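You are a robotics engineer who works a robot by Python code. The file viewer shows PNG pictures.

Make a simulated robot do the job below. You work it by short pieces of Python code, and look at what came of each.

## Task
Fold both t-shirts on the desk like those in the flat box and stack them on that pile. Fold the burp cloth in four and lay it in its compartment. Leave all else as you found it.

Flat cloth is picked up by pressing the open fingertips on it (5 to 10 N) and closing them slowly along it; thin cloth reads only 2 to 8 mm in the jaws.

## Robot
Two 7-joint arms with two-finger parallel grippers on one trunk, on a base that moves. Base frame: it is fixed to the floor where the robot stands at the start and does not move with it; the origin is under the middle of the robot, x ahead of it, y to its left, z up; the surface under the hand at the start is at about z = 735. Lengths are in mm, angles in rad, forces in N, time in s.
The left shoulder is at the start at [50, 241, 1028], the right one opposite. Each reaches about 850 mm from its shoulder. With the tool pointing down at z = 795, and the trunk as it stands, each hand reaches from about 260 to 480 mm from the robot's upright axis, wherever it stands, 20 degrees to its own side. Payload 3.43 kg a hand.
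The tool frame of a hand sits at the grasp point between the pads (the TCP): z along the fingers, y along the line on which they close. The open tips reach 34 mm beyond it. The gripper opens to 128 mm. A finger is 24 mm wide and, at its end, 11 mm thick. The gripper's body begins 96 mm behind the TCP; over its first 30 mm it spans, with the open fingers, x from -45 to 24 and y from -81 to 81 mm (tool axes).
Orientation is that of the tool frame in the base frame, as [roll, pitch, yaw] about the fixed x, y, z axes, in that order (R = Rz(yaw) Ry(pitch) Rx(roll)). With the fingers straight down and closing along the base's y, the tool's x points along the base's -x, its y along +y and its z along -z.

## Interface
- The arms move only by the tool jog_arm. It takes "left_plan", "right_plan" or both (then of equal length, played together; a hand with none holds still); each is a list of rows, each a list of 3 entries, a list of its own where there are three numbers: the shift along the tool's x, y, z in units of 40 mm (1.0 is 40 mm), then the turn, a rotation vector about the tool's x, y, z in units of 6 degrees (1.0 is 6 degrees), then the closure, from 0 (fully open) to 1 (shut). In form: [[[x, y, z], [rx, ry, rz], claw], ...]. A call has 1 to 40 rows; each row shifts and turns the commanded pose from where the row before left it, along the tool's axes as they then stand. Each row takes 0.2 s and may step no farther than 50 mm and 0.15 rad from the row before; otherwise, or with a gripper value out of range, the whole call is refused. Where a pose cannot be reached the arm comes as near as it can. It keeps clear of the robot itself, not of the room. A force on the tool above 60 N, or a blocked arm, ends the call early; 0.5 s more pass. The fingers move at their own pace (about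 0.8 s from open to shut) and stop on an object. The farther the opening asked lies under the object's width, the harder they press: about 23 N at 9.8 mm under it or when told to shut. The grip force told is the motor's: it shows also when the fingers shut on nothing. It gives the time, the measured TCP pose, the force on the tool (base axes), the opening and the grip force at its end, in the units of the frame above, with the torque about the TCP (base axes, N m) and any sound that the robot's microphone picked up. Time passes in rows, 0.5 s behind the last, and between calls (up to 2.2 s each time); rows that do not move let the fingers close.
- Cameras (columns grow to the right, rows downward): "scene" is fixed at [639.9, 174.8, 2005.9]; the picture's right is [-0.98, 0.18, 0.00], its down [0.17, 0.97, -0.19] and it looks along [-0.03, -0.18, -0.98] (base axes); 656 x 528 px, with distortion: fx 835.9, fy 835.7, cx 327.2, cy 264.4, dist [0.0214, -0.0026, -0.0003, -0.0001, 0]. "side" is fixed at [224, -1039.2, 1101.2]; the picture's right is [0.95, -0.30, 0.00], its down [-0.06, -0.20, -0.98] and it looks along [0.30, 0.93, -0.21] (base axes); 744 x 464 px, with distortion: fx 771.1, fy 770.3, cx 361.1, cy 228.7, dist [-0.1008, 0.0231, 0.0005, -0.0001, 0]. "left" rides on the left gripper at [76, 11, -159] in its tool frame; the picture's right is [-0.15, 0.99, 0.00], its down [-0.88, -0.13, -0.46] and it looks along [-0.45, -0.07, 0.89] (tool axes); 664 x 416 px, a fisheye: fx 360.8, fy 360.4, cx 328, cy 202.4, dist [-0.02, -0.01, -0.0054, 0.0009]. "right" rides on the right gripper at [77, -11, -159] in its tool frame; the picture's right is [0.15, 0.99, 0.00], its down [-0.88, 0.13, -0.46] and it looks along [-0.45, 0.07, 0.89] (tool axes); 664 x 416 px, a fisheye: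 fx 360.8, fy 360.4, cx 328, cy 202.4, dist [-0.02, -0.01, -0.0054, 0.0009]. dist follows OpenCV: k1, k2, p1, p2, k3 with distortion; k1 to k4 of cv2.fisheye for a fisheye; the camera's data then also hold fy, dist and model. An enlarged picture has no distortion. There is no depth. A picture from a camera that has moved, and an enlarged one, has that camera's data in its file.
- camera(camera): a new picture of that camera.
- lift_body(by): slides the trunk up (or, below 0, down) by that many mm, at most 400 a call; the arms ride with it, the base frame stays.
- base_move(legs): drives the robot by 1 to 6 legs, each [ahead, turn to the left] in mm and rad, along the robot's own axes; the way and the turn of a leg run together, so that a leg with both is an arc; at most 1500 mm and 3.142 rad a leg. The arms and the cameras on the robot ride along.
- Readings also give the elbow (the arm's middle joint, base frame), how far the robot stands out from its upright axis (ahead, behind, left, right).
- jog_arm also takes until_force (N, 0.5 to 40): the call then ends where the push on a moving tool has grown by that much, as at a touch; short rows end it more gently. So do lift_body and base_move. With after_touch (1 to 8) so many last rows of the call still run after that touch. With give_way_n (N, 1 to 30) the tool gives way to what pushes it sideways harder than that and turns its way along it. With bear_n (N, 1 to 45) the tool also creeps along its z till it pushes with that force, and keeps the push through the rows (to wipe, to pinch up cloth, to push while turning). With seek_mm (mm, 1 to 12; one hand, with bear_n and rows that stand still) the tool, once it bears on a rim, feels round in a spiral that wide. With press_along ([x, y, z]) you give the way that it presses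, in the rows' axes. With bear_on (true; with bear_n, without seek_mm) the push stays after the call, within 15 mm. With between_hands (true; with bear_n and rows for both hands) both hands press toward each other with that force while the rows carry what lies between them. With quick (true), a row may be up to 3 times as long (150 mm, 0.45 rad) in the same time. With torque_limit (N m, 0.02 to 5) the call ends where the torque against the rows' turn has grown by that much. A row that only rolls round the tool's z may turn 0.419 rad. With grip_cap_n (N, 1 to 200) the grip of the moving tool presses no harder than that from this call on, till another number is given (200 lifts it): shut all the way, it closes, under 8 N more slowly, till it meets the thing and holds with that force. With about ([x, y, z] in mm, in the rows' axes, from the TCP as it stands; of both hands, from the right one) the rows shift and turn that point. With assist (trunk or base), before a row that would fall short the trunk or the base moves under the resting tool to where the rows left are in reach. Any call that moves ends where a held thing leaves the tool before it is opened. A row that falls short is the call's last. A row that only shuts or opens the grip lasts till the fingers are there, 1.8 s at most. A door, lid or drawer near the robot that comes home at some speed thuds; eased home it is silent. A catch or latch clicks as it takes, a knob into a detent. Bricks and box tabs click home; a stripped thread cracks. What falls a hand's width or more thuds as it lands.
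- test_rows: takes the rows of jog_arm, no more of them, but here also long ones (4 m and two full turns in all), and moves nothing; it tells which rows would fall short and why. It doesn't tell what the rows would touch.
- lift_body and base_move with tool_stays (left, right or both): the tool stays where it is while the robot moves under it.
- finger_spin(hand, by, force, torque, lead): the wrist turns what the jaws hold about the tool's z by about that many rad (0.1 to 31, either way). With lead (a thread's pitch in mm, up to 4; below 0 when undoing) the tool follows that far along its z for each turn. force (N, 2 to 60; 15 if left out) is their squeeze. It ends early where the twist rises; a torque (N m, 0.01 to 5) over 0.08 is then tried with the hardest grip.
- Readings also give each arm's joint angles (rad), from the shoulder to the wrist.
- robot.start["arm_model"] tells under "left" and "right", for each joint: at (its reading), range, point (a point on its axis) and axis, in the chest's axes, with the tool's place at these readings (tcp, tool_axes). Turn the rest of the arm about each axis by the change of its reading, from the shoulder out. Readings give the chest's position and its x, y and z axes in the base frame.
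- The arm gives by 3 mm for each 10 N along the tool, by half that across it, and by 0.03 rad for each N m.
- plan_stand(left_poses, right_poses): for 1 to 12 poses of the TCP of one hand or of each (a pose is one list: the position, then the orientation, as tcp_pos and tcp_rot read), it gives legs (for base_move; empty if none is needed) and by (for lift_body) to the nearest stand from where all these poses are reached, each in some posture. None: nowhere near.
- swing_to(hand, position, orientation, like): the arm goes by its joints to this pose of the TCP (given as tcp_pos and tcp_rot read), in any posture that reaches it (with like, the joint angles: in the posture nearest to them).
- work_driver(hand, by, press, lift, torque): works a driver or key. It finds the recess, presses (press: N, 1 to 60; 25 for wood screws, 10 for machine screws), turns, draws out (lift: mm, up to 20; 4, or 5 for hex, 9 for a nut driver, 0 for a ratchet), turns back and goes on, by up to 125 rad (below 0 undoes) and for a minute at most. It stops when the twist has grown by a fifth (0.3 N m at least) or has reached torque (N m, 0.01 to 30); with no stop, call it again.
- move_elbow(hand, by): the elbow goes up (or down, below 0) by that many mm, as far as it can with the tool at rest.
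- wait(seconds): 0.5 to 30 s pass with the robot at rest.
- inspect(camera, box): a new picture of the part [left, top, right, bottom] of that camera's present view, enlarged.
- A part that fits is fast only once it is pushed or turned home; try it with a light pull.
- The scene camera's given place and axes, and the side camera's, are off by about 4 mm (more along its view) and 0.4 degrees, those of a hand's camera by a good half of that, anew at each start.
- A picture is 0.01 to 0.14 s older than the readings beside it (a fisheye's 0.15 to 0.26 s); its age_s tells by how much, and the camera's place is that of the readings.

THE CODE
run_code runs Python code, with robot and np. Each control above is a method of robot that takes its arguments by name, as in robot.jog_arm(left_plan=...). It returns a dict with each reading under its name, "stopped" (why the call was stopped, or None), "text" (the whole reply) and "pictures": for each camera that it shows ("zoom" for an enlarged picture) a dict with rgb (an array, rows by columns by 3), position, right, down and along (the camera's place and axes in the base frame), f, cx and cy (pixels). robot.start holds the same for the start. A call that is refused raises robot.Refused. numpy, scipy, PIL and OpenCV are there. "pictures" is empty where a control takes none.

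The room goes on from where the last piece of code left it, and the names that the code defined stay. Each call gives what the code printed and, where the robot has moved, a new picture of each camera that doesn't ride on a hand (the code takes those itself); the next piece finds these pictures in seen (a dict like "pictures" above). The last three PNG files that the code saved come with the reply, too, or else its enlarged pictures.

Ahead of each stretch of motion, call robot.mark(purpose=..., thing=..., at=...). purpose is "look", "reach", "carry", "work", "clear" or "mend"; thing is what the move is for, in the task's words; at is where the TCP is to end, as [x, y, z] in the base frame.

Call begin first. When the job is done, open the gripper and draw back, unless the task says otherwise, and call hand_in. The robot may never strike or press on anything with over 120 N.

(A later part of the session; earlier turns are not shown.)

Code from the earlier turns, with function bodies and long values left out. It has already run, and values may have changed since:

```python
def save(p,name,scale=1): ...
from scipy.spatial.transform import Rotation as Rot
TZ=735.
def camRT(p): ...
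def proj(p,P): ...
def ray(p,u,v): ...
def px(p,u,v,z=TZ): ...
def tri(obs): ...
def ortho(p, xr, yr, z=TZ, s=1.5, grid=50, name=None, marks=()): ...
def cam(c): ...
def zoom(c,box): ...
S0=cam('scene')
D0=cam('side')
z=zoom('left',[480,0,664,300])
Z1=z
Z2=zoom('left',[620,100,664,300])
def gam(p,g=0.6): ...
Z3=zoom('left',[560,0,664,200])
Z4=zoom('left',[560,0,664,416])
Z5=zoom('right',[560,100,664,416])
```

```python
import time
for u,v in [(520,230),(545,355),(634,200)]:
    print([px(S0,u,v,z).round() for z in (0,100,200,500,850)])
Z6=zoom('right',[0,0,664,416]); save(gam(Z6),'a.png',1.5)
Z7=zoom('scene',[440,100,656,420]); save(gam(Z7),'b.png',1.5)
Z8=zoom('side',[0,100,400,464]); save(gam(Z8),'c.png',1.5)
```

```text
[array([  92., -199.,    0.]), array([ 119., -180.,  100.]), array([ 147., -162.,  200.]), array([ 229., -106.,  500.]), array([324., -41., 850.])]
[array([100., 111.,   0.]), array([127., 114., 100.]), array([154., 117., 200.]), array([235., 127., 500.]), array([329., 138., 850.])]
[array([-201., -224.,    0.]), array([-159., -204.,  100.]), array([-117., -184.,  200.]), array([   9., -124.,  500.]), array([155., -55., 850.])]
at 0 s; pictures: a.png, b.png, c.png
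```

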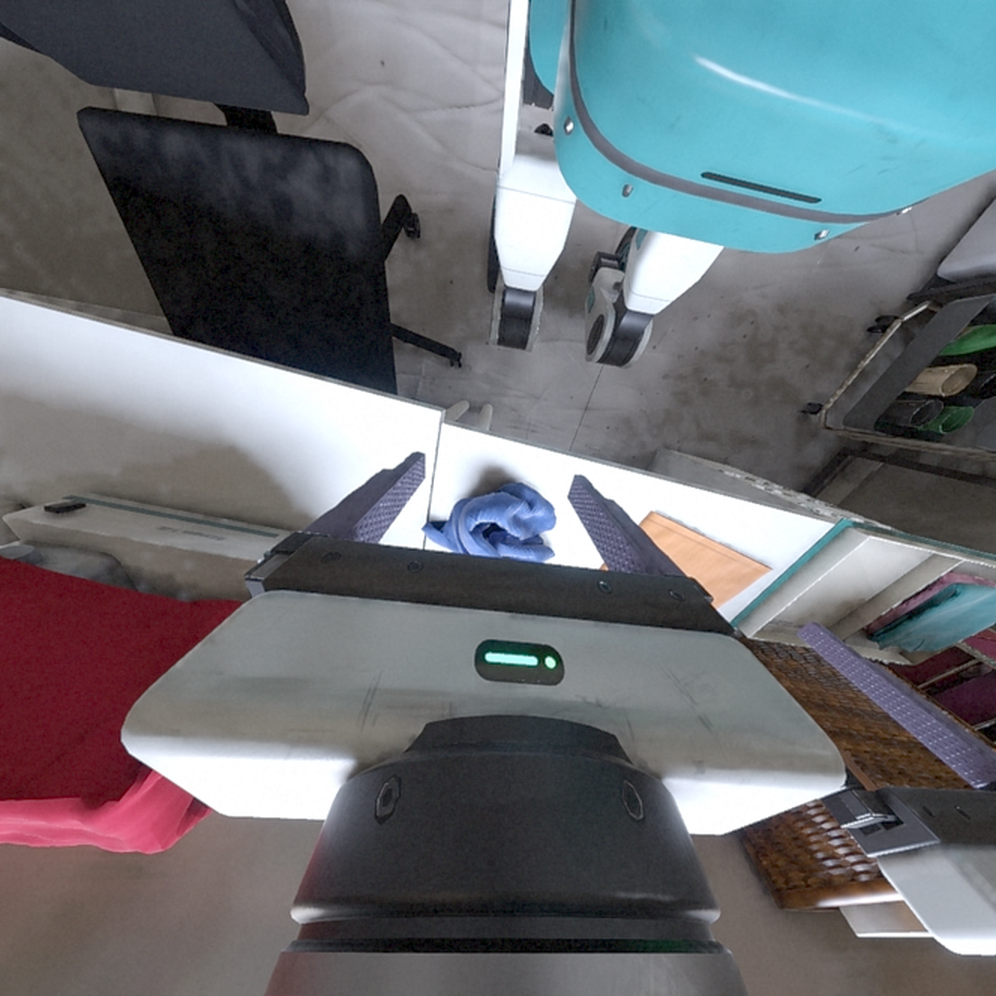

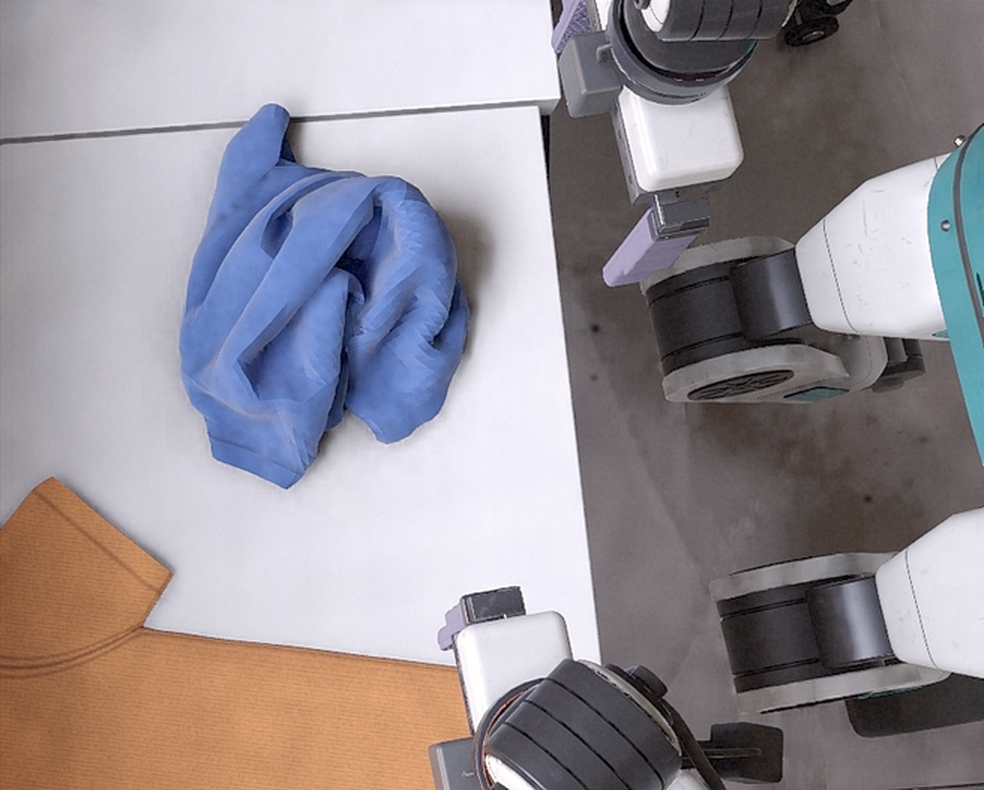

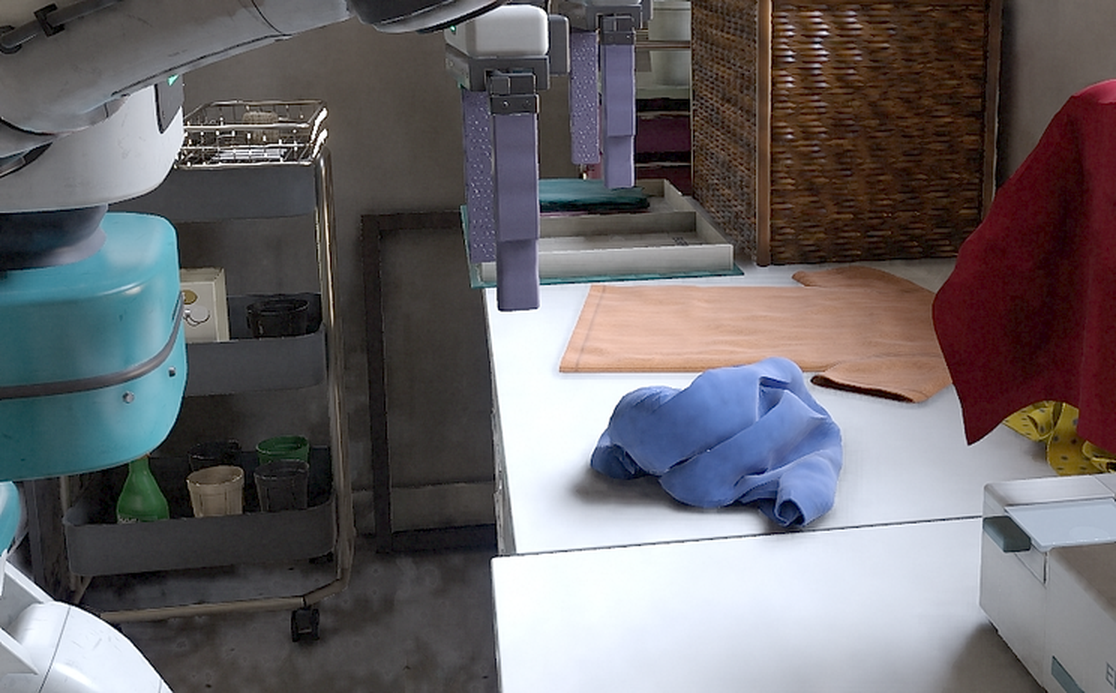

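```python
from scipy.optimize import least_squares
AM=robot.start['arm_model']
def fk(h,q,full=False):
    m=AM[h]; R=np.eye(3); t=np.zeros(3); pts=[]
    for i in range(7):
        a=np.array(m['axis'][i]); a=a/np.linalg.norm(a); p=np.array(m['point'][i])
        pts.append(R@p+t)
        th=q[i]-m['at'][i]
        Kx=np.array([[0,-a[2],a[1]],[a[2],0,-a[0]],[-a[1],a[0],0]])
        Ri=np.eye(3)+np.sin(th)*Kx+(1-np.cos(th))*Kx@Kx
        t=R@(p-Ri@p)+t; R=R@Ri
    P=R@np.array(m['tcp'])+t; O=R@np.array(m['tool_axes']).T
    return (P,O,pts) if full else (P,O)
def ik(h,P,O,q0=None,w=0.3):
    m=AM[h]; lo,hi=np.array(m['range']).T
    q0=np.array(m['at'] if q0 is None else q0)
    def f(q):
        p,o=fk(h,q)
        return np.r_[p-P,200*Rot.from_matrix(o@O.T).as_rotvec(),w*(q-q0)]
    r=least_squares(f,np.clip(q0,lo+.04,hi-.04),bounds=(lo+.03,hi-.03),max_nfev=60)
    return r.x,np.linalg.norm(r.fun[:6])
DOWN=np.diag([-1.,1,-1])
def ori(yaw=0,tilt=0,roll=0):
    # yaw (deg) about base z; tilt (deg): fingertips swing toward the hand's 'ahead' (about closing axis); roll about 'ahead' axis
    return Rot.from_euler('z',yaw,degrees=True).as_matrix()@Rot.from_euler('y',-tilt,degrees=True).as_matrix()@Rot.from_euler('x',roll,degrees=True).as_matrix()@DOWN
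print(ori(0,30)[:,2])
for trunk in (0,-100):
  for tilt in (0,20,35,50):
    out=[]
    for y in (-200,-100,0,100,240,400,500):
        best=None;mn=None
        for x in range(200,900,20):
            O=ori(0,tilt); tip=np.array([x,y,735-1027.6-trunk]); P=tip-34*O[:,2]
            q,e=ik('left',P,O)
            if e<2:
                best=x; mn=mn or x
        out.append((y,mn,best))
    print(trunk,tilt,out)
```

```text
[ 0.5        0.        -0.8660254]
0 0 [(-200, None, None), (-100, 200, 540), (0, 200, 600), (100, 240, 640), (240, 300, 660), (400, 220, 580), (500, 240, 460)]
0 20 [(-200, None, None), (-100, 200, 640), (0, 200, 700), (100, 340, 720), (240, 380, 740), (400, 320, 680), (500, 200, 560)]
0 35 [(-200, None, None), (-100, 280, 700), (0, 220, 760), (100, 380, 780), (240, 440, 800), (400, 360, 760), (500, 200, 640)]
0 50 [(-200, None, None), (-100, 340, 740), (0, 300, 800), (100, 400, 840), (240, 520, 840), (400, 380, 800), (500, 200, 720)]
-100 0 [(-200, None, None), (-100, 200, 540), (0, 200, 600), (100, 220, 640), (240, 280, 640), (400, 220, 580), (500, 220, 460)]
-100 20 [(-200, None, None), (-100, 200, 620), (0, 200, 700), (100, 320, 720), (240, 380, 740), (400, 320, 680), (500, 320, 560)]
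-100 35 [(-200, None, None), (-100, 280, 700), (0, 200, 760), (100, 400, 800), (240, 440, 800), (400, 380, 760), (500, 380, 640)]
-100 50 [(-200, None, None), (-100, 340, 740), (0, 280, 820), (100, 460, 840), (240, 500, 860), (400, 440, 820), (500, 320, 720)]
at 0 s; pictures: none, as the robot has not moved
```

```python
print('cart wheel',px(D0,131,438,0))
k=1/1.5
for n,(u,v) in dict(cartw1=(812,412),cartw2=(878,328),chairw=(455,362),chairw2=(412,235),drawerfoot=(660,452)).items():
    print(n,px(Z6,u*k,v*k,0).round())
# drawer corner
print([px(Z6,660*k,452*k,z).round() for z in (0,300,500,650)])
# box corners: near right top corner of the wall
print('box near right top',tri([(Z1,571*k,567*k),(Z5,790*k,238*k)]))
print('divider near top',tri([(Z1,868*k,552*k),(Z5,938*k,278*k)]))
Zs=zoom('side',[245,175,370,255])
print('divider far top',tri([(Z2,497*k,651*k),(Zs,828*k,311*k)]))
print('far left corner top',tri([(Z1,930*k,868*k),(Zs,686*k,162*k)]))
print('teal neck right',tri([(Z2,848*k,558*k),(Zs,643*k,239*k)]))
print('far right top corner',px(Zs,998*k,465*k,775),px(Zs,998*k,582*k,738),px(Zs,1053*k,608*k,735))
ortho(gam(Z6),(-400,600),(-900,1200),z=0,name='a.png',s=.6,grid=100)
ortho(gam(Z5),(350,850),(400,1100),z=785,name='b.png',s=1.8)
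ortho(gam(Z4),(-400,600),(-500,1200),z=0,name='c.png',s=.7,grid=100)
```

```text
cart wheel [ 202.32958413 1170.55069066    0.        ]
cartw1 [ 195. 1227.    0.]
cartw2 [-111. 1246.    0.]
chairw [ 234. -331.    0.]
chairw2 [-108. -494.    0.]
drawerfoot [461. 652.   0.]
[array([461., 652.,   0.]), array([407., 429., 300.]), array([372., 280., 500.]), array([345., 168., 650.])]
box near right top (array([403.26761841, 478.64878536, 768.87748657]), [np.float64(0.8567449740343273), np.float64(0.8567449740344596)])
divider near top (array([424.87355495, 677.11033378, 768.6294148 ]), [np.float64(0.21184498573693572), np.float64(0.21184498573691007)])
divider far top (array([715.37451021, 690.02835991, 750.99163588]), [np.float64(5.463341903908744), np.float64(5.463341903908623)])
far left corner top (array([748.16484945, 963.96348514, 746.81144808]), [np.float64(4.945471125026282), np.float64(4.9454711250264065)])
teal neck right (array([687.29304554, 787.25596978, 755.85082847]), [np.float64(6.1441773342237935), np.float64(6.1441773342238974)])
far right top corner [675.39945677 392.97956032 775.        ] [687.1831741  430.44318162 738.        ] [695.3273772  413.15428903 735.        ]
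at 0 s; pictures: a.png, b.png, c.png
```

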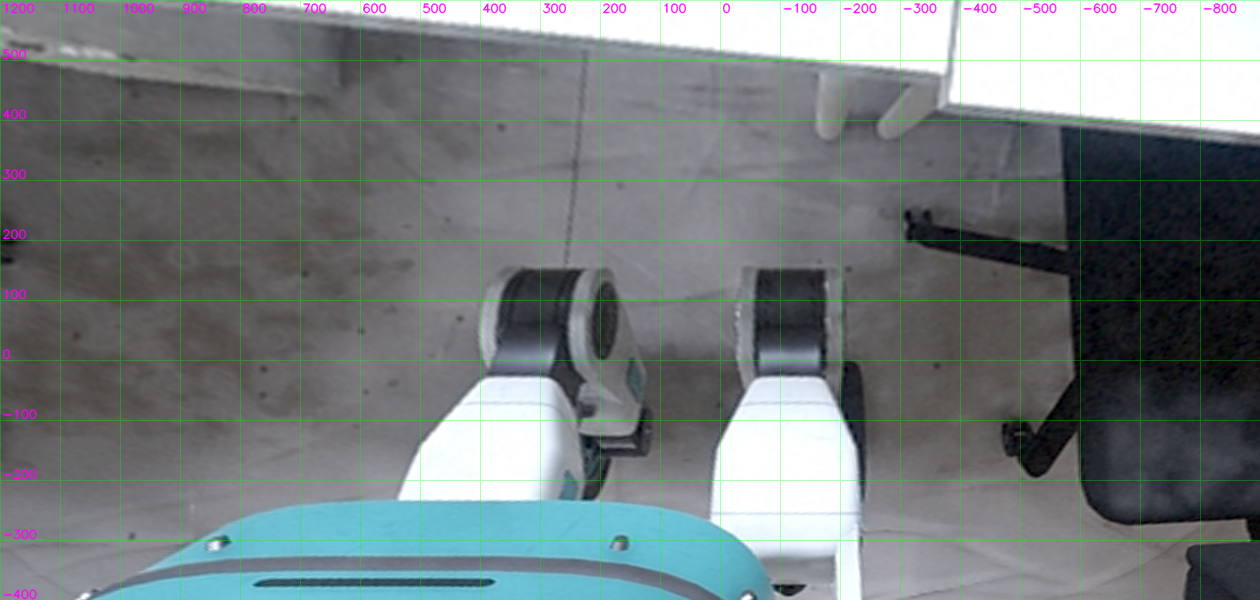

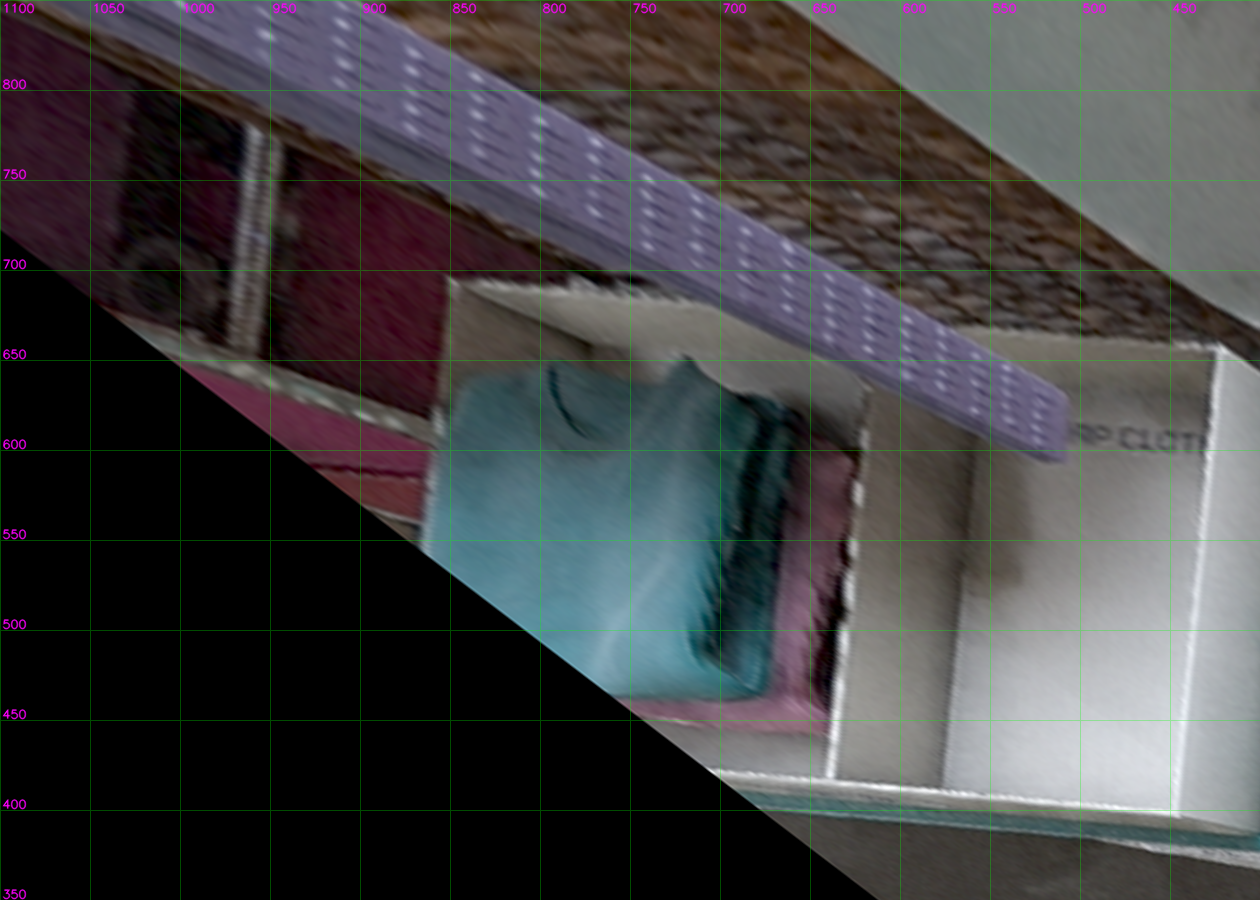

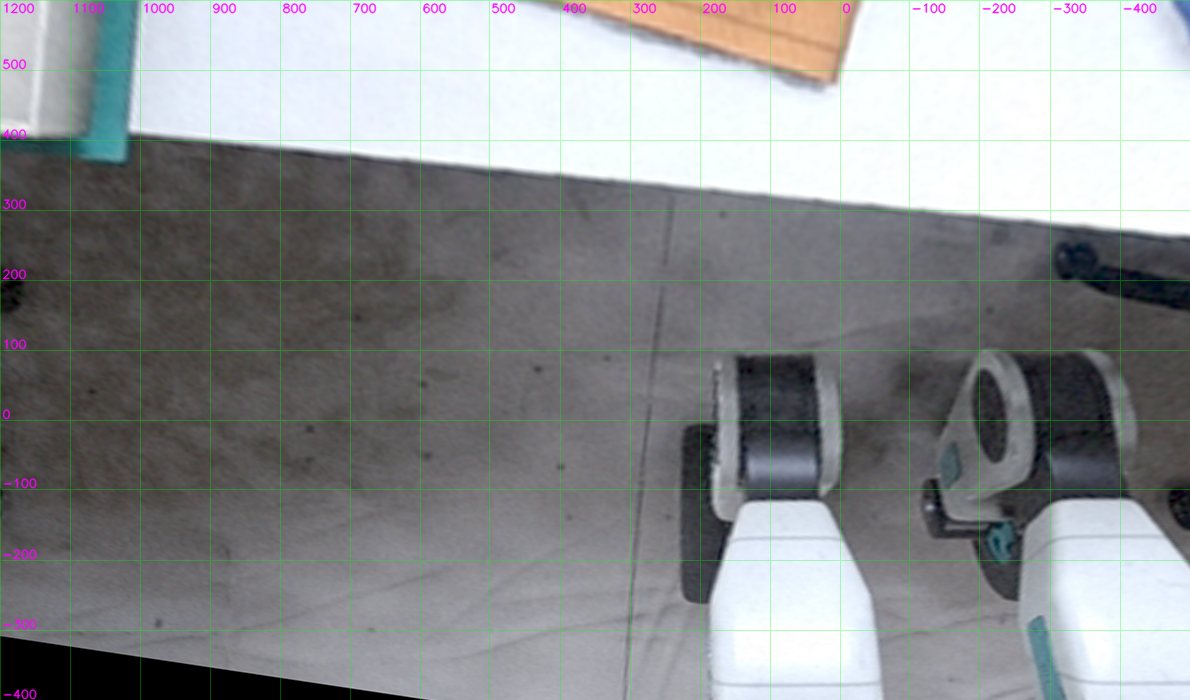

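```python
rng=np.random.default_rng(0)
def ikm(h,P,O,n=4,q0=None):
    m=AM[h]; lo,hi=np.array(m['range']).T
    best=ik(h,P,O,q0,w=0.05)
    for i in range(n):
        if best[1]<1.5: break
        r=ik(h,P,O,rng.uniform(lo,hi),w=0.05)
        if r[1]<best[1]: best=r
    return best
t0=time.time()
for x in (280,340,400,500,600):
    out=[]
    for y in (-100,-130,-160,-190):
        O=ori(0,0); P=np.array([x,y,769-1027.6])
        q,e=ikm('left',P,O,n=1); out.append((y,round(e),q.round(2) if y==-100 else ''))
    print(x,out)
print(time.time()-t0)
def pose(P,O): return [float(a) for a in P]+[float(a) for a in Rot.from_matrix(O).as_euler('xyz')]
for x in (280,340,400,500):
  for y in (-50,-100,-140):
    try:
        r=robot.plan_stand(left_poses=[pose([x,y,769],ori())])
        print(x,y,r['text'] if isinstance(r,dict) else r)
    except Exception as e: print(x,y,e)
```

```text
280 [(-100, 0, array([ 1.76, -0.13, -1.78,  1.79, -1.43,  1.31, -1.26])), (-130, 0, ''), (-160, 0, ''), (-190, 2, '')]
340 [(-100, 0, array([ 1.68, -0.08, -1.74,  1.63, -1.47,  1.39, -1.45])), (-130, 0, ''), (-160, 0, ''), (-190, 0, '')]
400 [(-100, 0, array([ 1.63, -0.09, -1.71,  1.42, -1.49,  1.44, -1.65])), (-130, 0, ''), (-160, 0, ''), (-190, 5, '')]
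500 [(-100, 0, array([ 1.62, -0.21, -1.76,  0.91, -1.41,  1.45, -2.03])), (-130, 0, ''), (-160, 12, ''), (-190, 28, '')]
600 [(-100, 26, array([ 1.53, -0.37, -1.57,  0.36, -1.61,  1.44, -2.41])), (-130, 39, ''), (-160, 52, ''), (-190, 67, '')]
1.1296584606170654
280 -50 legs: []
by: 0.0
280 -100 legs: []
by: 0.0
280 -140 legs: []
by: 100.0
340 -50 legs: [[0.0, -1.571], [75.0, 0.0], [0.0, 1.571]]
by: 0.0
340 -100 legs: [[75.0, 0.0]]
by: 0.0
340 -140 legs: [[75.0, 0.0]]
by: 0.0
400 -50 legs: []
by: 0.0
400 -100 legs: [[0.0, -1.571], [75.0, 0.0], [0.0, 1.571]]
by: 0.0
400 -140 legs: [[0.0, -0.262]]
by: 0.0
500 -50 legs: [[75.0, 0.0]]
by: 0.0
500 -100 legs: [[75.0, 0.0], [0.0, -0.262]]
by: 0.0
500 -140 legs: [[0.0, -1.571], [75.0, 0.0], [0.0, 1.309]]
by: 0.0
at 0 s; pictures: scene, side
```

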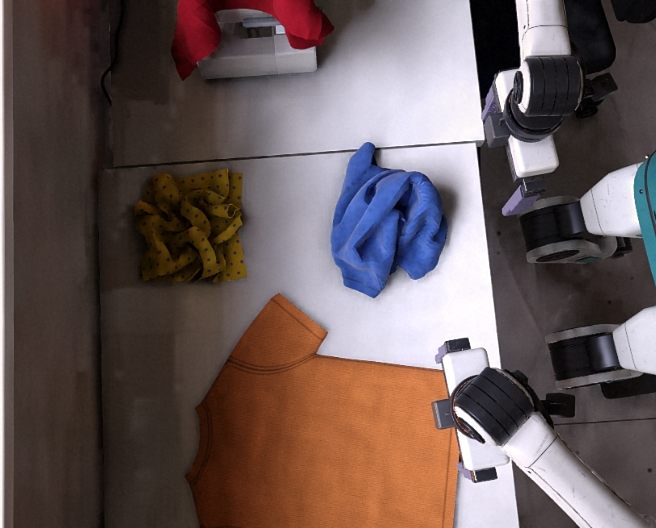

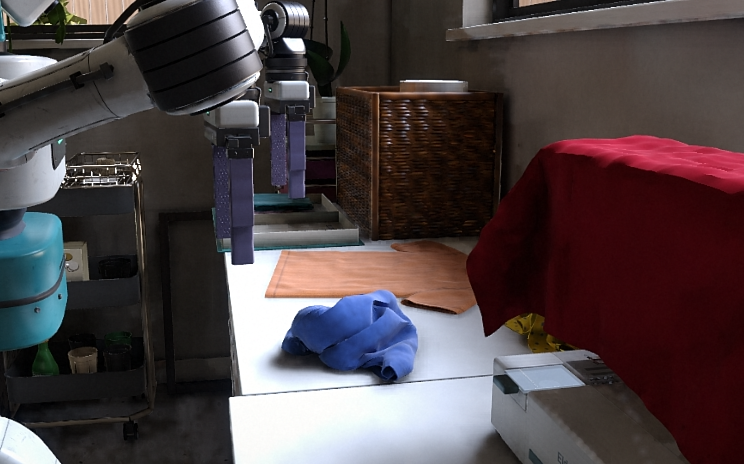

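```python
def aty(p,u,v,y):
    t,w=ray(p,u,v); return (t+w*(y-t[1])/w[1]).round()
for uv in [(67,295),(62,225),(55,335),(20,348),(30,212),(66,160)]:
    print(uv,aty(D0,*uv,0),aty(D0,*uv,-80))
print('basket foot',px(D0,374,239,735), 'top', aty(D0,374,93,480), 'far', px(D0,497,236,735))
print('screws',tri([(Z8,172*k,372*k),(Z7,958*k,142*k)]),tri([(Z8,172*k,372*k),(Z7,945*k,226*k)]),tri([(Z8,172*k,372*k),(Z6,627*k,190*k)]),tri([(Z8,128*k,398*k),(Z6,569*k,127*k)]))
ortho(gam(Z6),(-100,400),(-300,300),z=760,name='a.png',s=1.5,grid=50)
ortho(gam(Z4),(-100,400),(-300,300),z=760,name='b.png',s=1.5,grid=50)
Zs2=zoom('side',[380,215,500,275])
ortho(Zs2,(550,1000),(200,600),z=740,name='c.png',s=2)
```

```text
(67, 295) [146.   0. 801.] [152. -80. 824.]
(62, 225) [147.   0. 896.] [153. -80. 912.]
(55, 335) [126.   0. 747.] [134. -80. 774.]
(20, 348) [ 80.   0. 733.] [ 91. -80. 762.]
(30, 212) [109.   0. 916.] [118. -80. 930.]
(66, 160) [159.   0. 981.] [164. -80. 990.]
basket foot [731.41477482 460.76538111 735.        ] top [ 737.  480. 1039.] far [992.52990823 407.28071106 735.        ]
screws (array([ 133.37382042, -115.43507144,  838.77834046]), [np.float64(14.148863112532235), np.float64(14.148863112532238)]) (array([137.18328352, -71.05083595, 822.40552465]), [np.float64(5.8480592604469805), np.float64(5.84805926044685)]) (array([138.85010414, -76.37356489, 824.03477377]), [np.float64(4.788657947371718), np.float64(4.788657947371703)]) (array([ 117.09421426, -125.84816638,  824.10523489]), [np.float64(4.271023652928417), np.float64(4.271023652928342)])
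at 0 s; pictures: a.png, b.png, c.png
```

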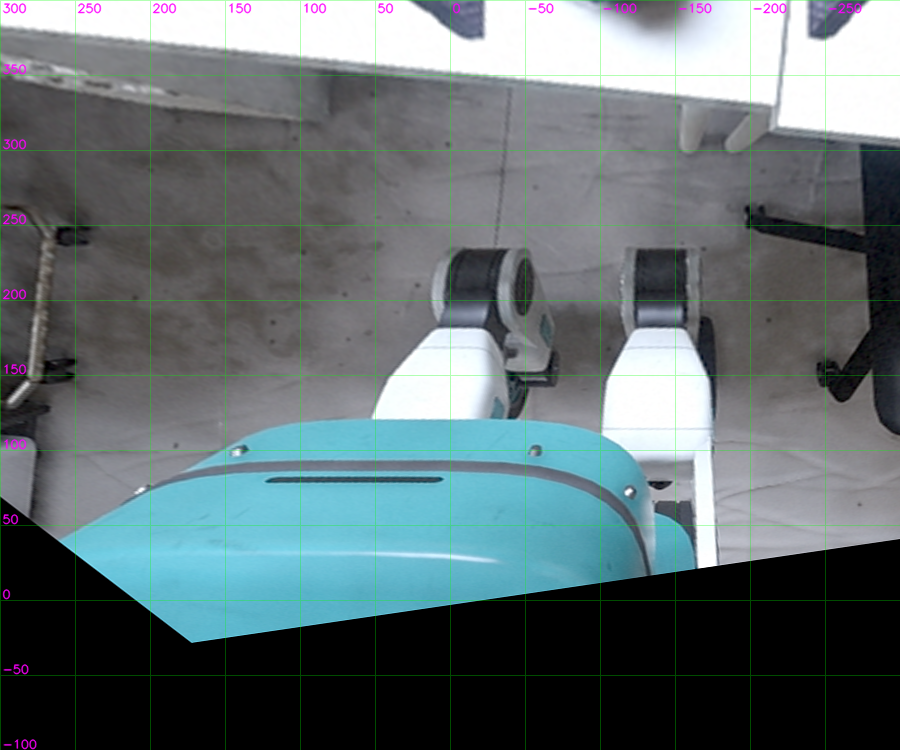

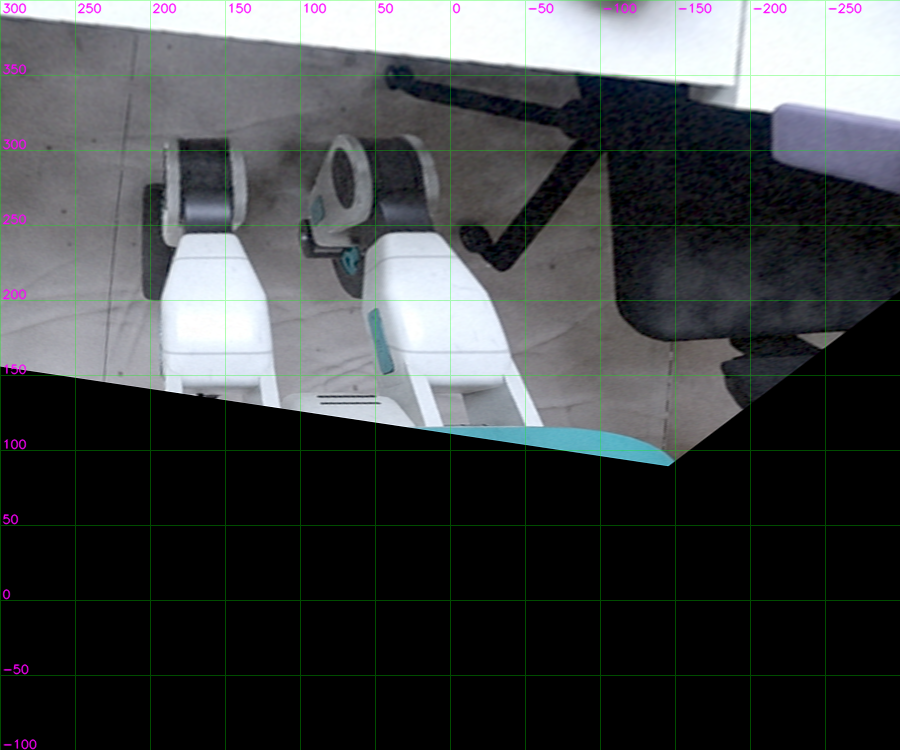

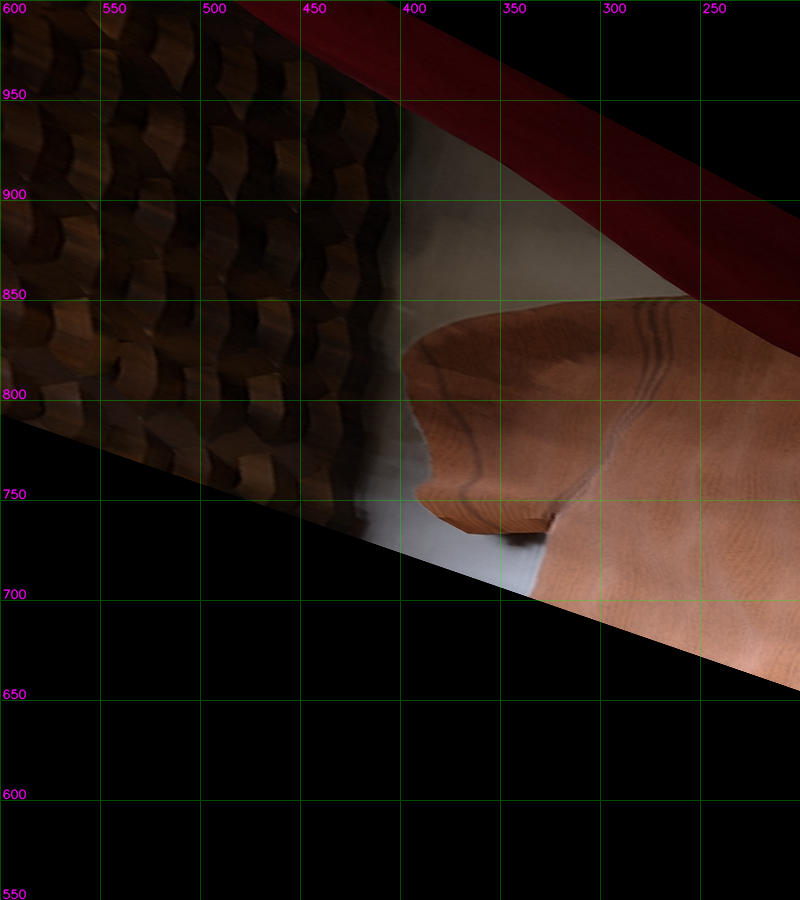

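```python
ST=dict(robot.start)
def upd(r,show=True):
    global ST
    ST={**ST,**{k:v for k,v in r.items() if k!='pictures'}}
    if show:
        print('t',r.get('time'),'stopped',r.get('stopped'),'base',ST['robot x, y, heading'],'chest',ST['chest position'])
        for h in('left','right'):
            print(' ',h,'tip',tip(h).round(1),'rot',ST[h+'_tcp_rot'],'F',ST[h+'_force'],'w',ST[h+'_gripper_width'],'gf',ST[h+'_gripper_force'],'q',np.round(ST[h+'_joint angles'],2),'el',ST[h+'_elbow'])
        extra=[l for l in r['text'].split('\n') if not l.startswith(('time','left_','right_','trunk tr','robot x','stands out','chest'))]
        if extra: print('  ',extra)
    return r
def curO(h): return Rot.from_euler('xyz',ST[h+'_tcp_rot']).as_matrix()
def curP(h): return np.array(ST[h+'_tcp_pos'],float)
def tip(h): return curP(h)+34*curO(h)[:,2]
robot.mark(purpose='reach',thing='orange t-shirt',at=[598,303,933])
r=upd(robot.base_move(legs=[[0,0.46],[157,0],[0,-0.35]]))
L1=cam('left');R1=cam('right')
ZL=zoom('left',[60,0,600,330])
ortho(L1,(350,950),(-100,700),z=740,name='a.png',s=1.4)
save(L1,'b.png',1.5)
```

```text
t 4.1 stopped None base [138.1, 69.4, 0.113] chest [139.6, 69.4, 1027.6]
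  left tip [595.3 305.5 898.8] rot [-3.142, 0.0, -3.03] F [0.8, 0.2, -0.7] w 128.1 gf 0.0 q [ 1.94  0.65 -1.64  1.59 -1.27  1.72 -2.19] el [383.0, 513.0, 1120.0]
  right tip [498.5 -30.3 884.3] rot [-3.142, 0.0, -3.03] F [-0.2, -0.9, -0.1] w 128.1 gf 0.1 q [ 1.92  0.72 -1.5   2.1  -1.2   1.69 -1.72] el [467.0, -326.0, 1112.0]
at 4 s; pictures: scene, side, a.png, b.png
```

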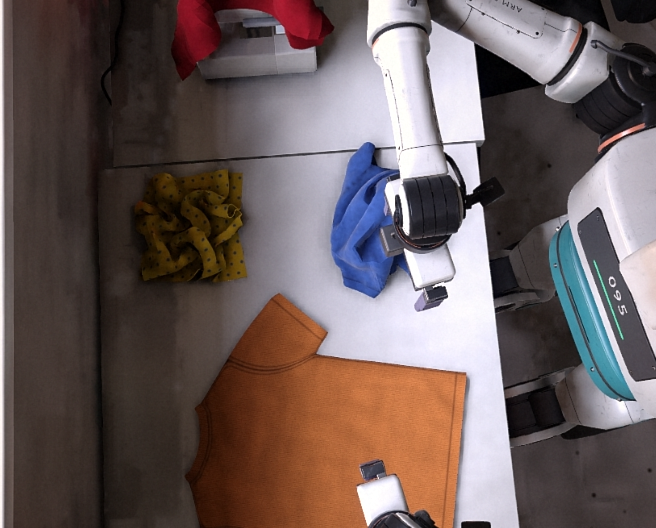

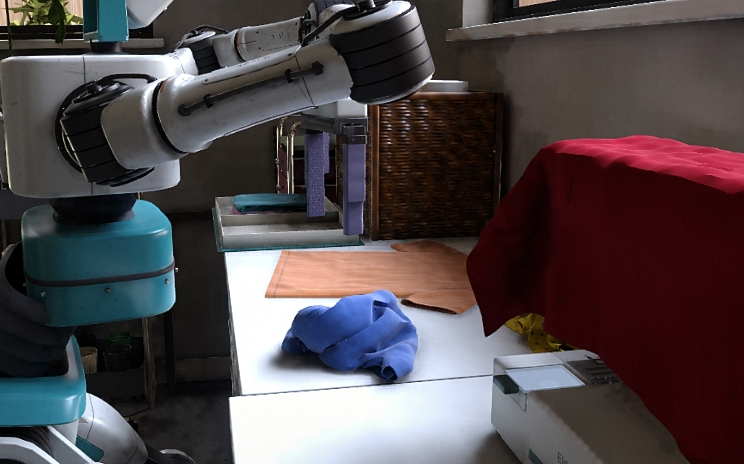

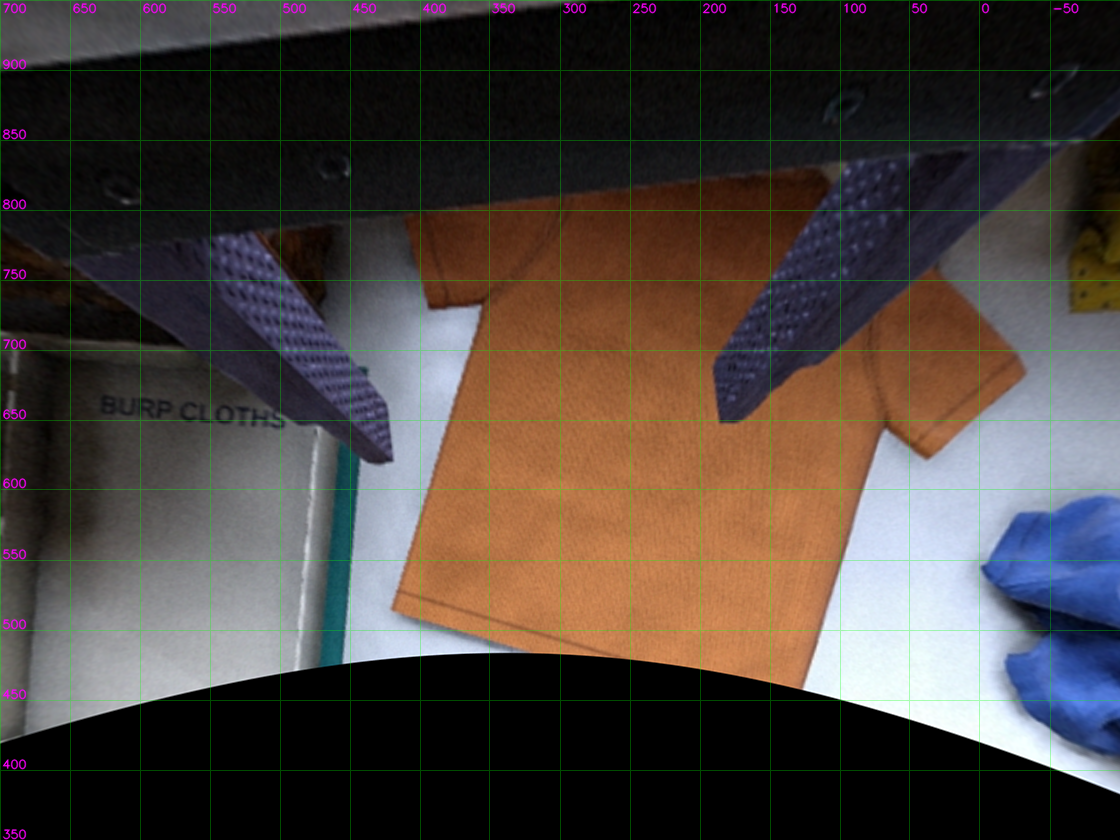

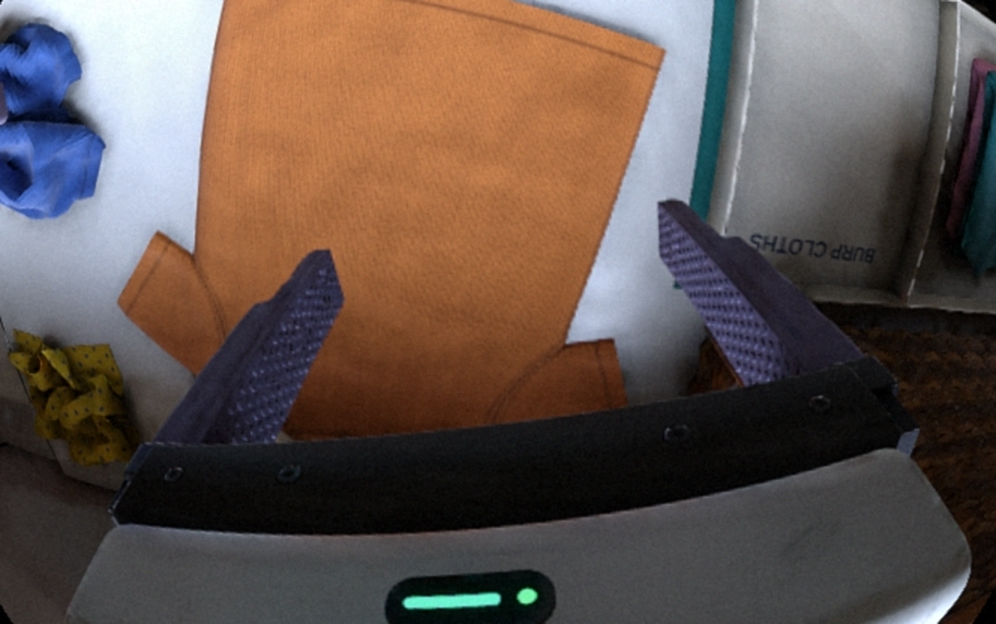

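```python
Z9=zoom('left',[560,20,664,220])
Z10=zoom('left',[600,0,664,120])
save(gam(Z9),'a.png',1.5)
ortho(gam(Z9),(380,780),(420,1000),z=775,name='b.png',s=2)
S1=cam('scene')
ortho(S1,(350,950),(-300,400),z=740,name='c.png',s=1.5)
```

```text
at 4 s; pictures: a.png, b.png, c.png
```

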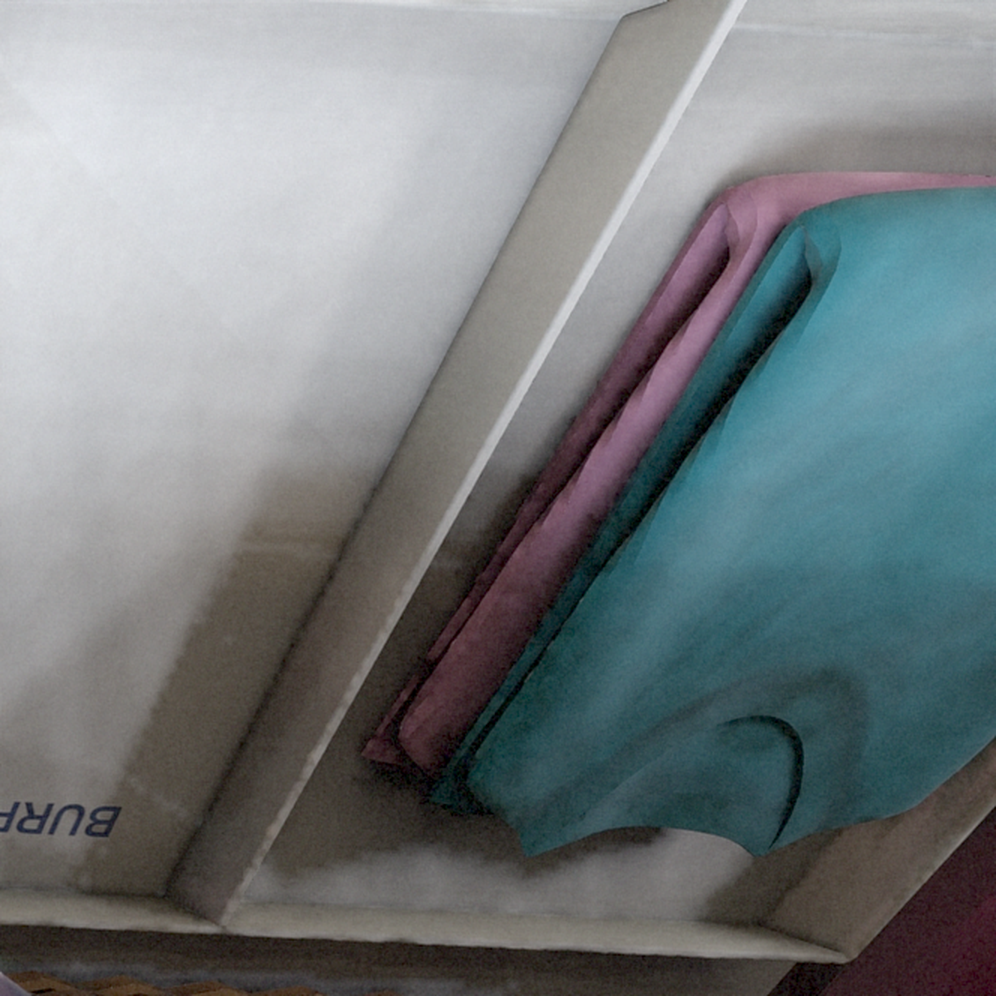

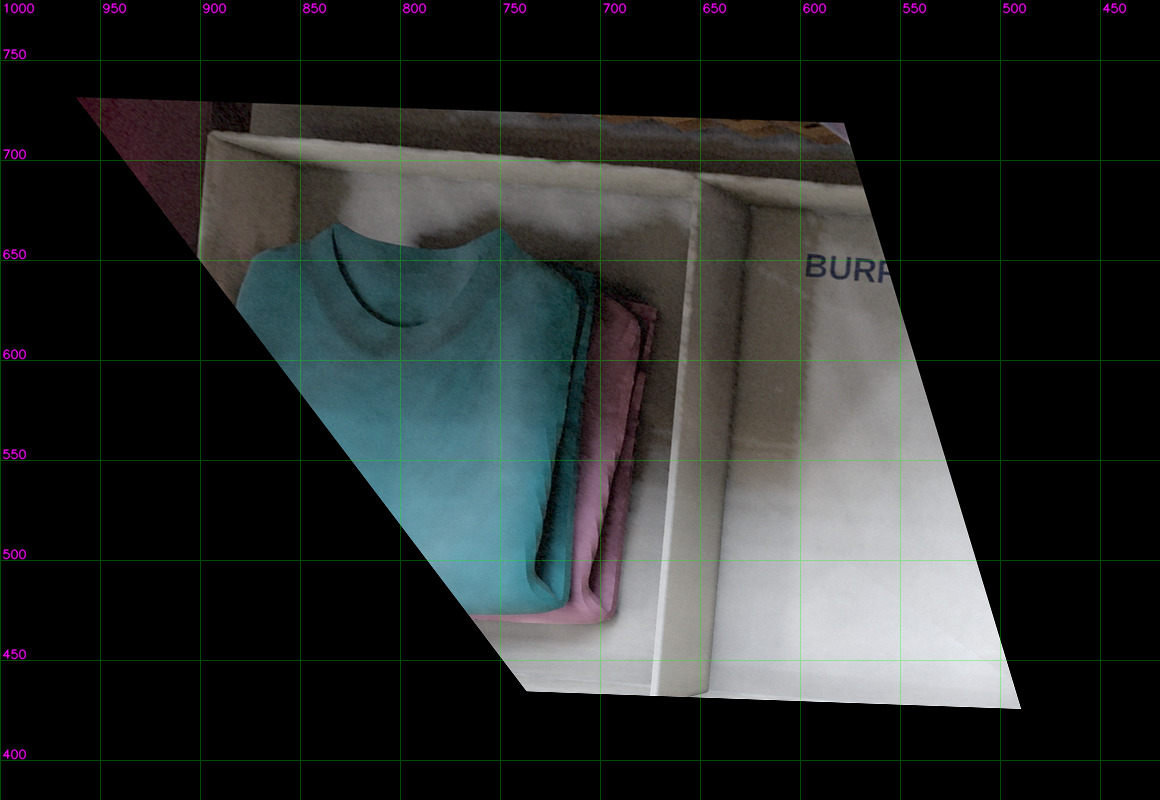

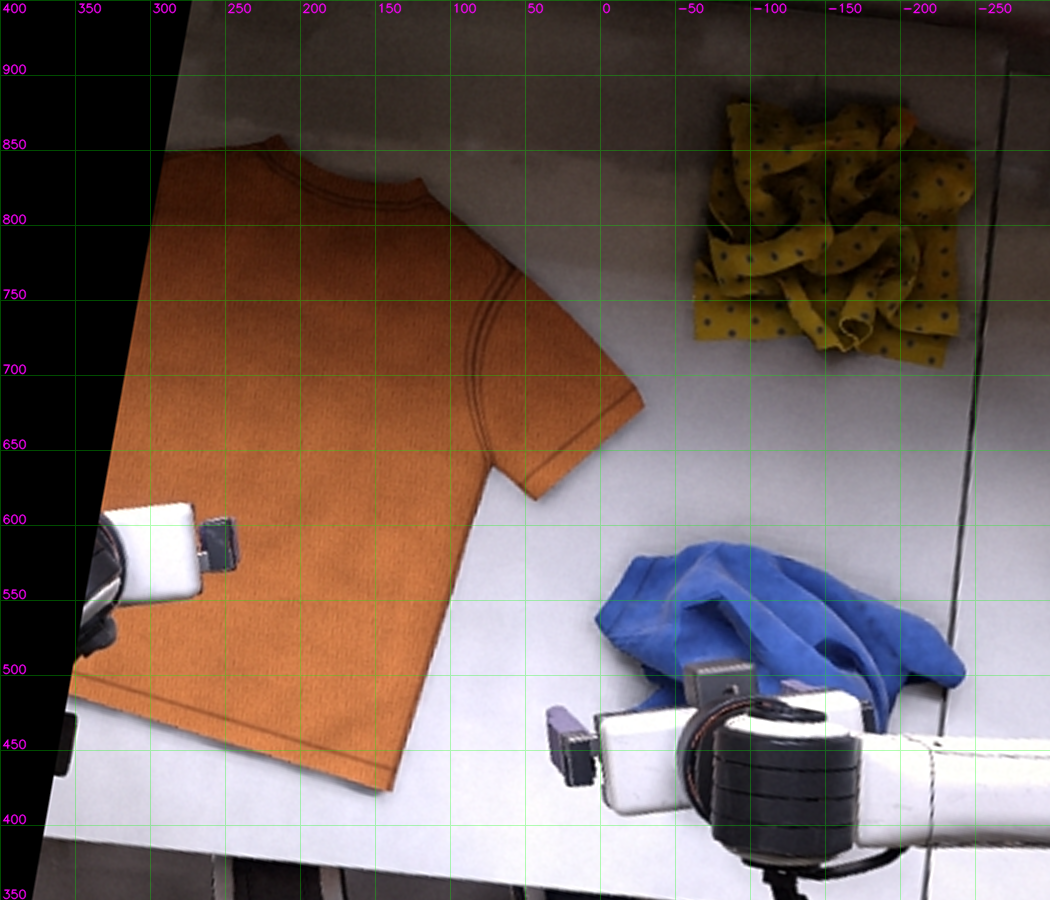

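```python
from scipy.interpolate import PchipInterpolator
from scipy.spatial.transform import Slerp
CLAW={'left':0.,'right':0.}
def K(p,O=None,w=None,n=None): return dict(p=np.array(p,float),O=O,w=w,n=n)
def mkrows(keys,step=28.,rstep=0.13,start=None):
    # keys: {hand:[K(tip,O,opening)...]}; same count for both hands
    hs=list(keys); N=len(keys[hs[0]]); D={}
    for h in hs:
        if start and h in start: P,O,W=[np.array(start[h][0],float)],[start[h][1]],[start[h][2]]
        else: P=[tip(h)];O=[curO(h)];W=[128*(1-CLAW[h])]
        for k in keys[h]:
            P.append(k['p']);O.append(O[-1] if k['O'] is None else k['O']);W.append(W[-1] if k['w'] is None else k['w'])
        D[h]=(np.array(P),O,np.array(W,float))
    ns=[]
    for i in range(N):
        n=1
        for h in hs:
            P,O,W=D[h]
            n=max(n,np.linalg.norm(P[i+1]-P[i])/step,Rot.from_matrix(O[i].T@O[i+1]).magnitude()/rstep,keys[h][i]['n'] or 0)
        ns.append(int(np.ceil(n-1e-6)))
    T=np.r_[0,np.cumsum(ns)]; ts=np.arange(T[-1]+1); out={}; path={}
    for h in hs:
        P,O,W=D[h]
        p=PchipInterpolator(T,P)(ts) if N>1 else P[0]+np.outer(ts/T[-1],P[1]-P[0])
        o=Slerp(T,Rot.from_matrix(np.array(O)))(ts).as_matrix(); w=np.interp(ts,T,W)
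        tcp=p-34*o[:,:,2]; rows=[]
        for i in range(1,len(ts)):
            d=o[i-1].T@(tcp[i]-tcp[i-1]); rv=Rot.from_matrix(o[i-1].T@o[i]).as_rotvec()
            assert np.linalg.norm(d)<49.9,(h,i,np.linalg.norm(d))
            rows.append([[float(a) for a in d/40],[float(a) for a in np.degrees(rv)/6],float(np.clip(1-w[i]/128,0,1))])
        out[h+'_plan']=rows; path[h]=(p,o,w)
    return out,path
def test(keys,**kw):
    rows,path=mkrows(keys,**kw); n=len(next(iter(rows.values())))
    if n>40:
        kw['step']=200;kw['rstep']=.6
        print('long',n)
        rows={k:v[:40] for k,v in rows.items()}
    r=robot.test_rows(**rows); print(n,'rows:',r['text']); return r
def go(keys,step=28.,rstep=0.13,show=True,**kw):
    rows,path=mkrows(keys,step,rstep); n=len(next(iter(rows.values())))
    parts=int(np.ceil(n/40)); m=int(np.ceil(n/parts))
    for i in range(0,n,m):
        r=robot.jog_arm(**{k:v[i:i+m] for k,v in rows.items()},**kw)
        for k,v in rows.items(): CLAW[k[:-5]]=v[min(i+m,n)-1][2]
        upd(r,show and (i+m>=n or r['stopped']))
        if r['stopped']: break
    for h in keys:
        e=np.linalg.norm(tip(h)-path[h][0][-1])
        if e>4: print('  !!',h,'off by',(tip(h)-path[h][0][-1]).round(1))
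    return r
def frame(o,ang):
    a=np.radians(ang); u=np.array([np.cos(a),np.sin(a),0]); v=np.array([-np.sin(a),np.cos(a),0]); o=np.array([o[0],o[1],0.])
    return lambda U,V,z=0: o+U*u+V*v+np.array([0,0,TZ+z])
def dirv(a): return np.array([np.cos(np.radians(a)),np.sin(np.radians(a)),0])
UP=np.array([0,0,1.])
F=frame((470.5,278.5),-17)
pl=F(17,-139); pr=np.array([667,-14,TZ])+12*dirv(41)
print(pl,pr)
keys={'left':[K(pl+50*UP+[10,10,0],ori(-17,-5),42),K(pl+12*UP,ori(-17,-5))],
      'right':[K(pr+60*UP+[-15,0,0],ori(-49,0),46),K(pr+14*UP)]}
test(keys)
F2=frame((470.5+5,278.5-100),-17)
keys2={'left':keys['left']+[K(pl+[5,-100,15]),K(F2(17,-88,45)),K(F2(17,-55,20),ori(-17,-5,-25))],
       'right':keys['right']+[K(pr+[5,-100,25]),K(F2(291,-88,100),ori(-17,10)),K(F2(291,15,25),ori(15,15))]}
test(keys2)
print(ori(0,0,-25)[:,2])
```

```text
[446.11751389 140.60331994 735.        ] [676.05651496  -6.12729165 735.        ]
11 rows: every row is in reach
26 rows: every row is in reach
[ 0.         -0.42261826 -0.90630779]
at 4 s; pictures: scene, side
```

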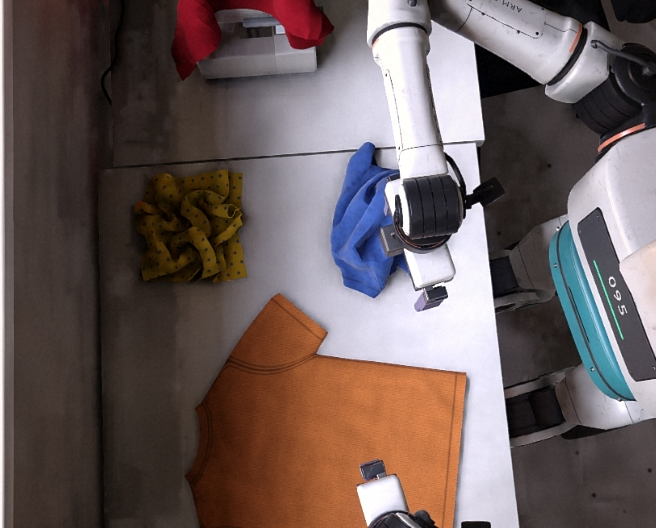

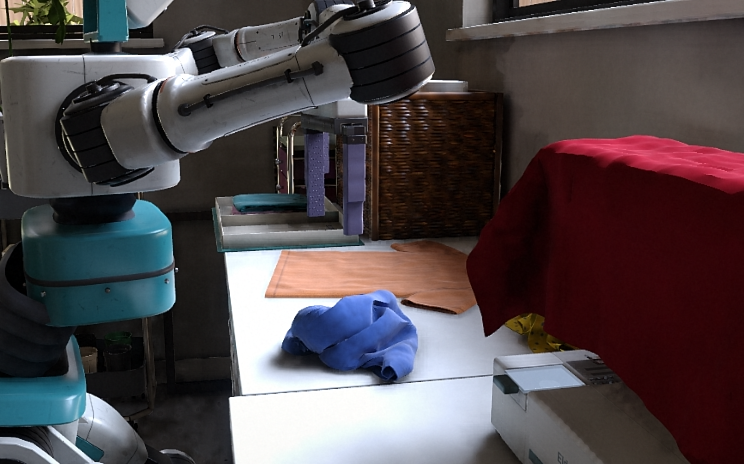

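```python
robot.mark(purpose='reach',thing='orange t-shirt, right cuff and hem corner',at=list(pr+34*UP))
keys={'left':[K(pl+55*UP+[10,10,0],ori(-17,0),42),K(pl+14*UP,ori(-17,0))],
      'right':[K(pr+70*UP+[-15,0,0],ori(-49,0),46),K(pr+18*UP)]}
go(keys)
def hands(n1='l.png',n2='r.png',s=1.5):
    global Lc,Rc
    Lc=cam('left');Rc=cam('right')
    im=np.vstack([gam(Lc,.8)['rgb'],gam(Rc,.8)['rgb']]); save(im,n1,s)
hands()
```

```text
t 6.8 stopped None base [138.1, 69.4, 0.113] chest [139.4, 69.5, 1027.4]
  left tip [446.  140.3 749.2] rot [3.14, 0.0, 2.847] F [0.5, -0.5, -0.4] w 41.9 gf 0.0 q [ 1.74  0.35 -1.76  2.12 -1.5   1.38 -1.8 ] el [445.0, 435.0, 1074.0]
  right tip [676.1  -5.9 752.7] rot [-3.14, -0.002, 2.29] F [-0.3, -0.9, -0.6] w 45.8 gf 0.1 q [ 1.67  0.47 -1.74  1.43 -1.46  1.47 -1.24] el [512.0, -255.0, 1052.0]
   ["left joints allow a turn about the tool's z of: [1.047, -5.76]", "right joints allow a turn about the tool's z of: [4.189, -1.745]"]
at 7 s; pictures: scene, side, l.png
```

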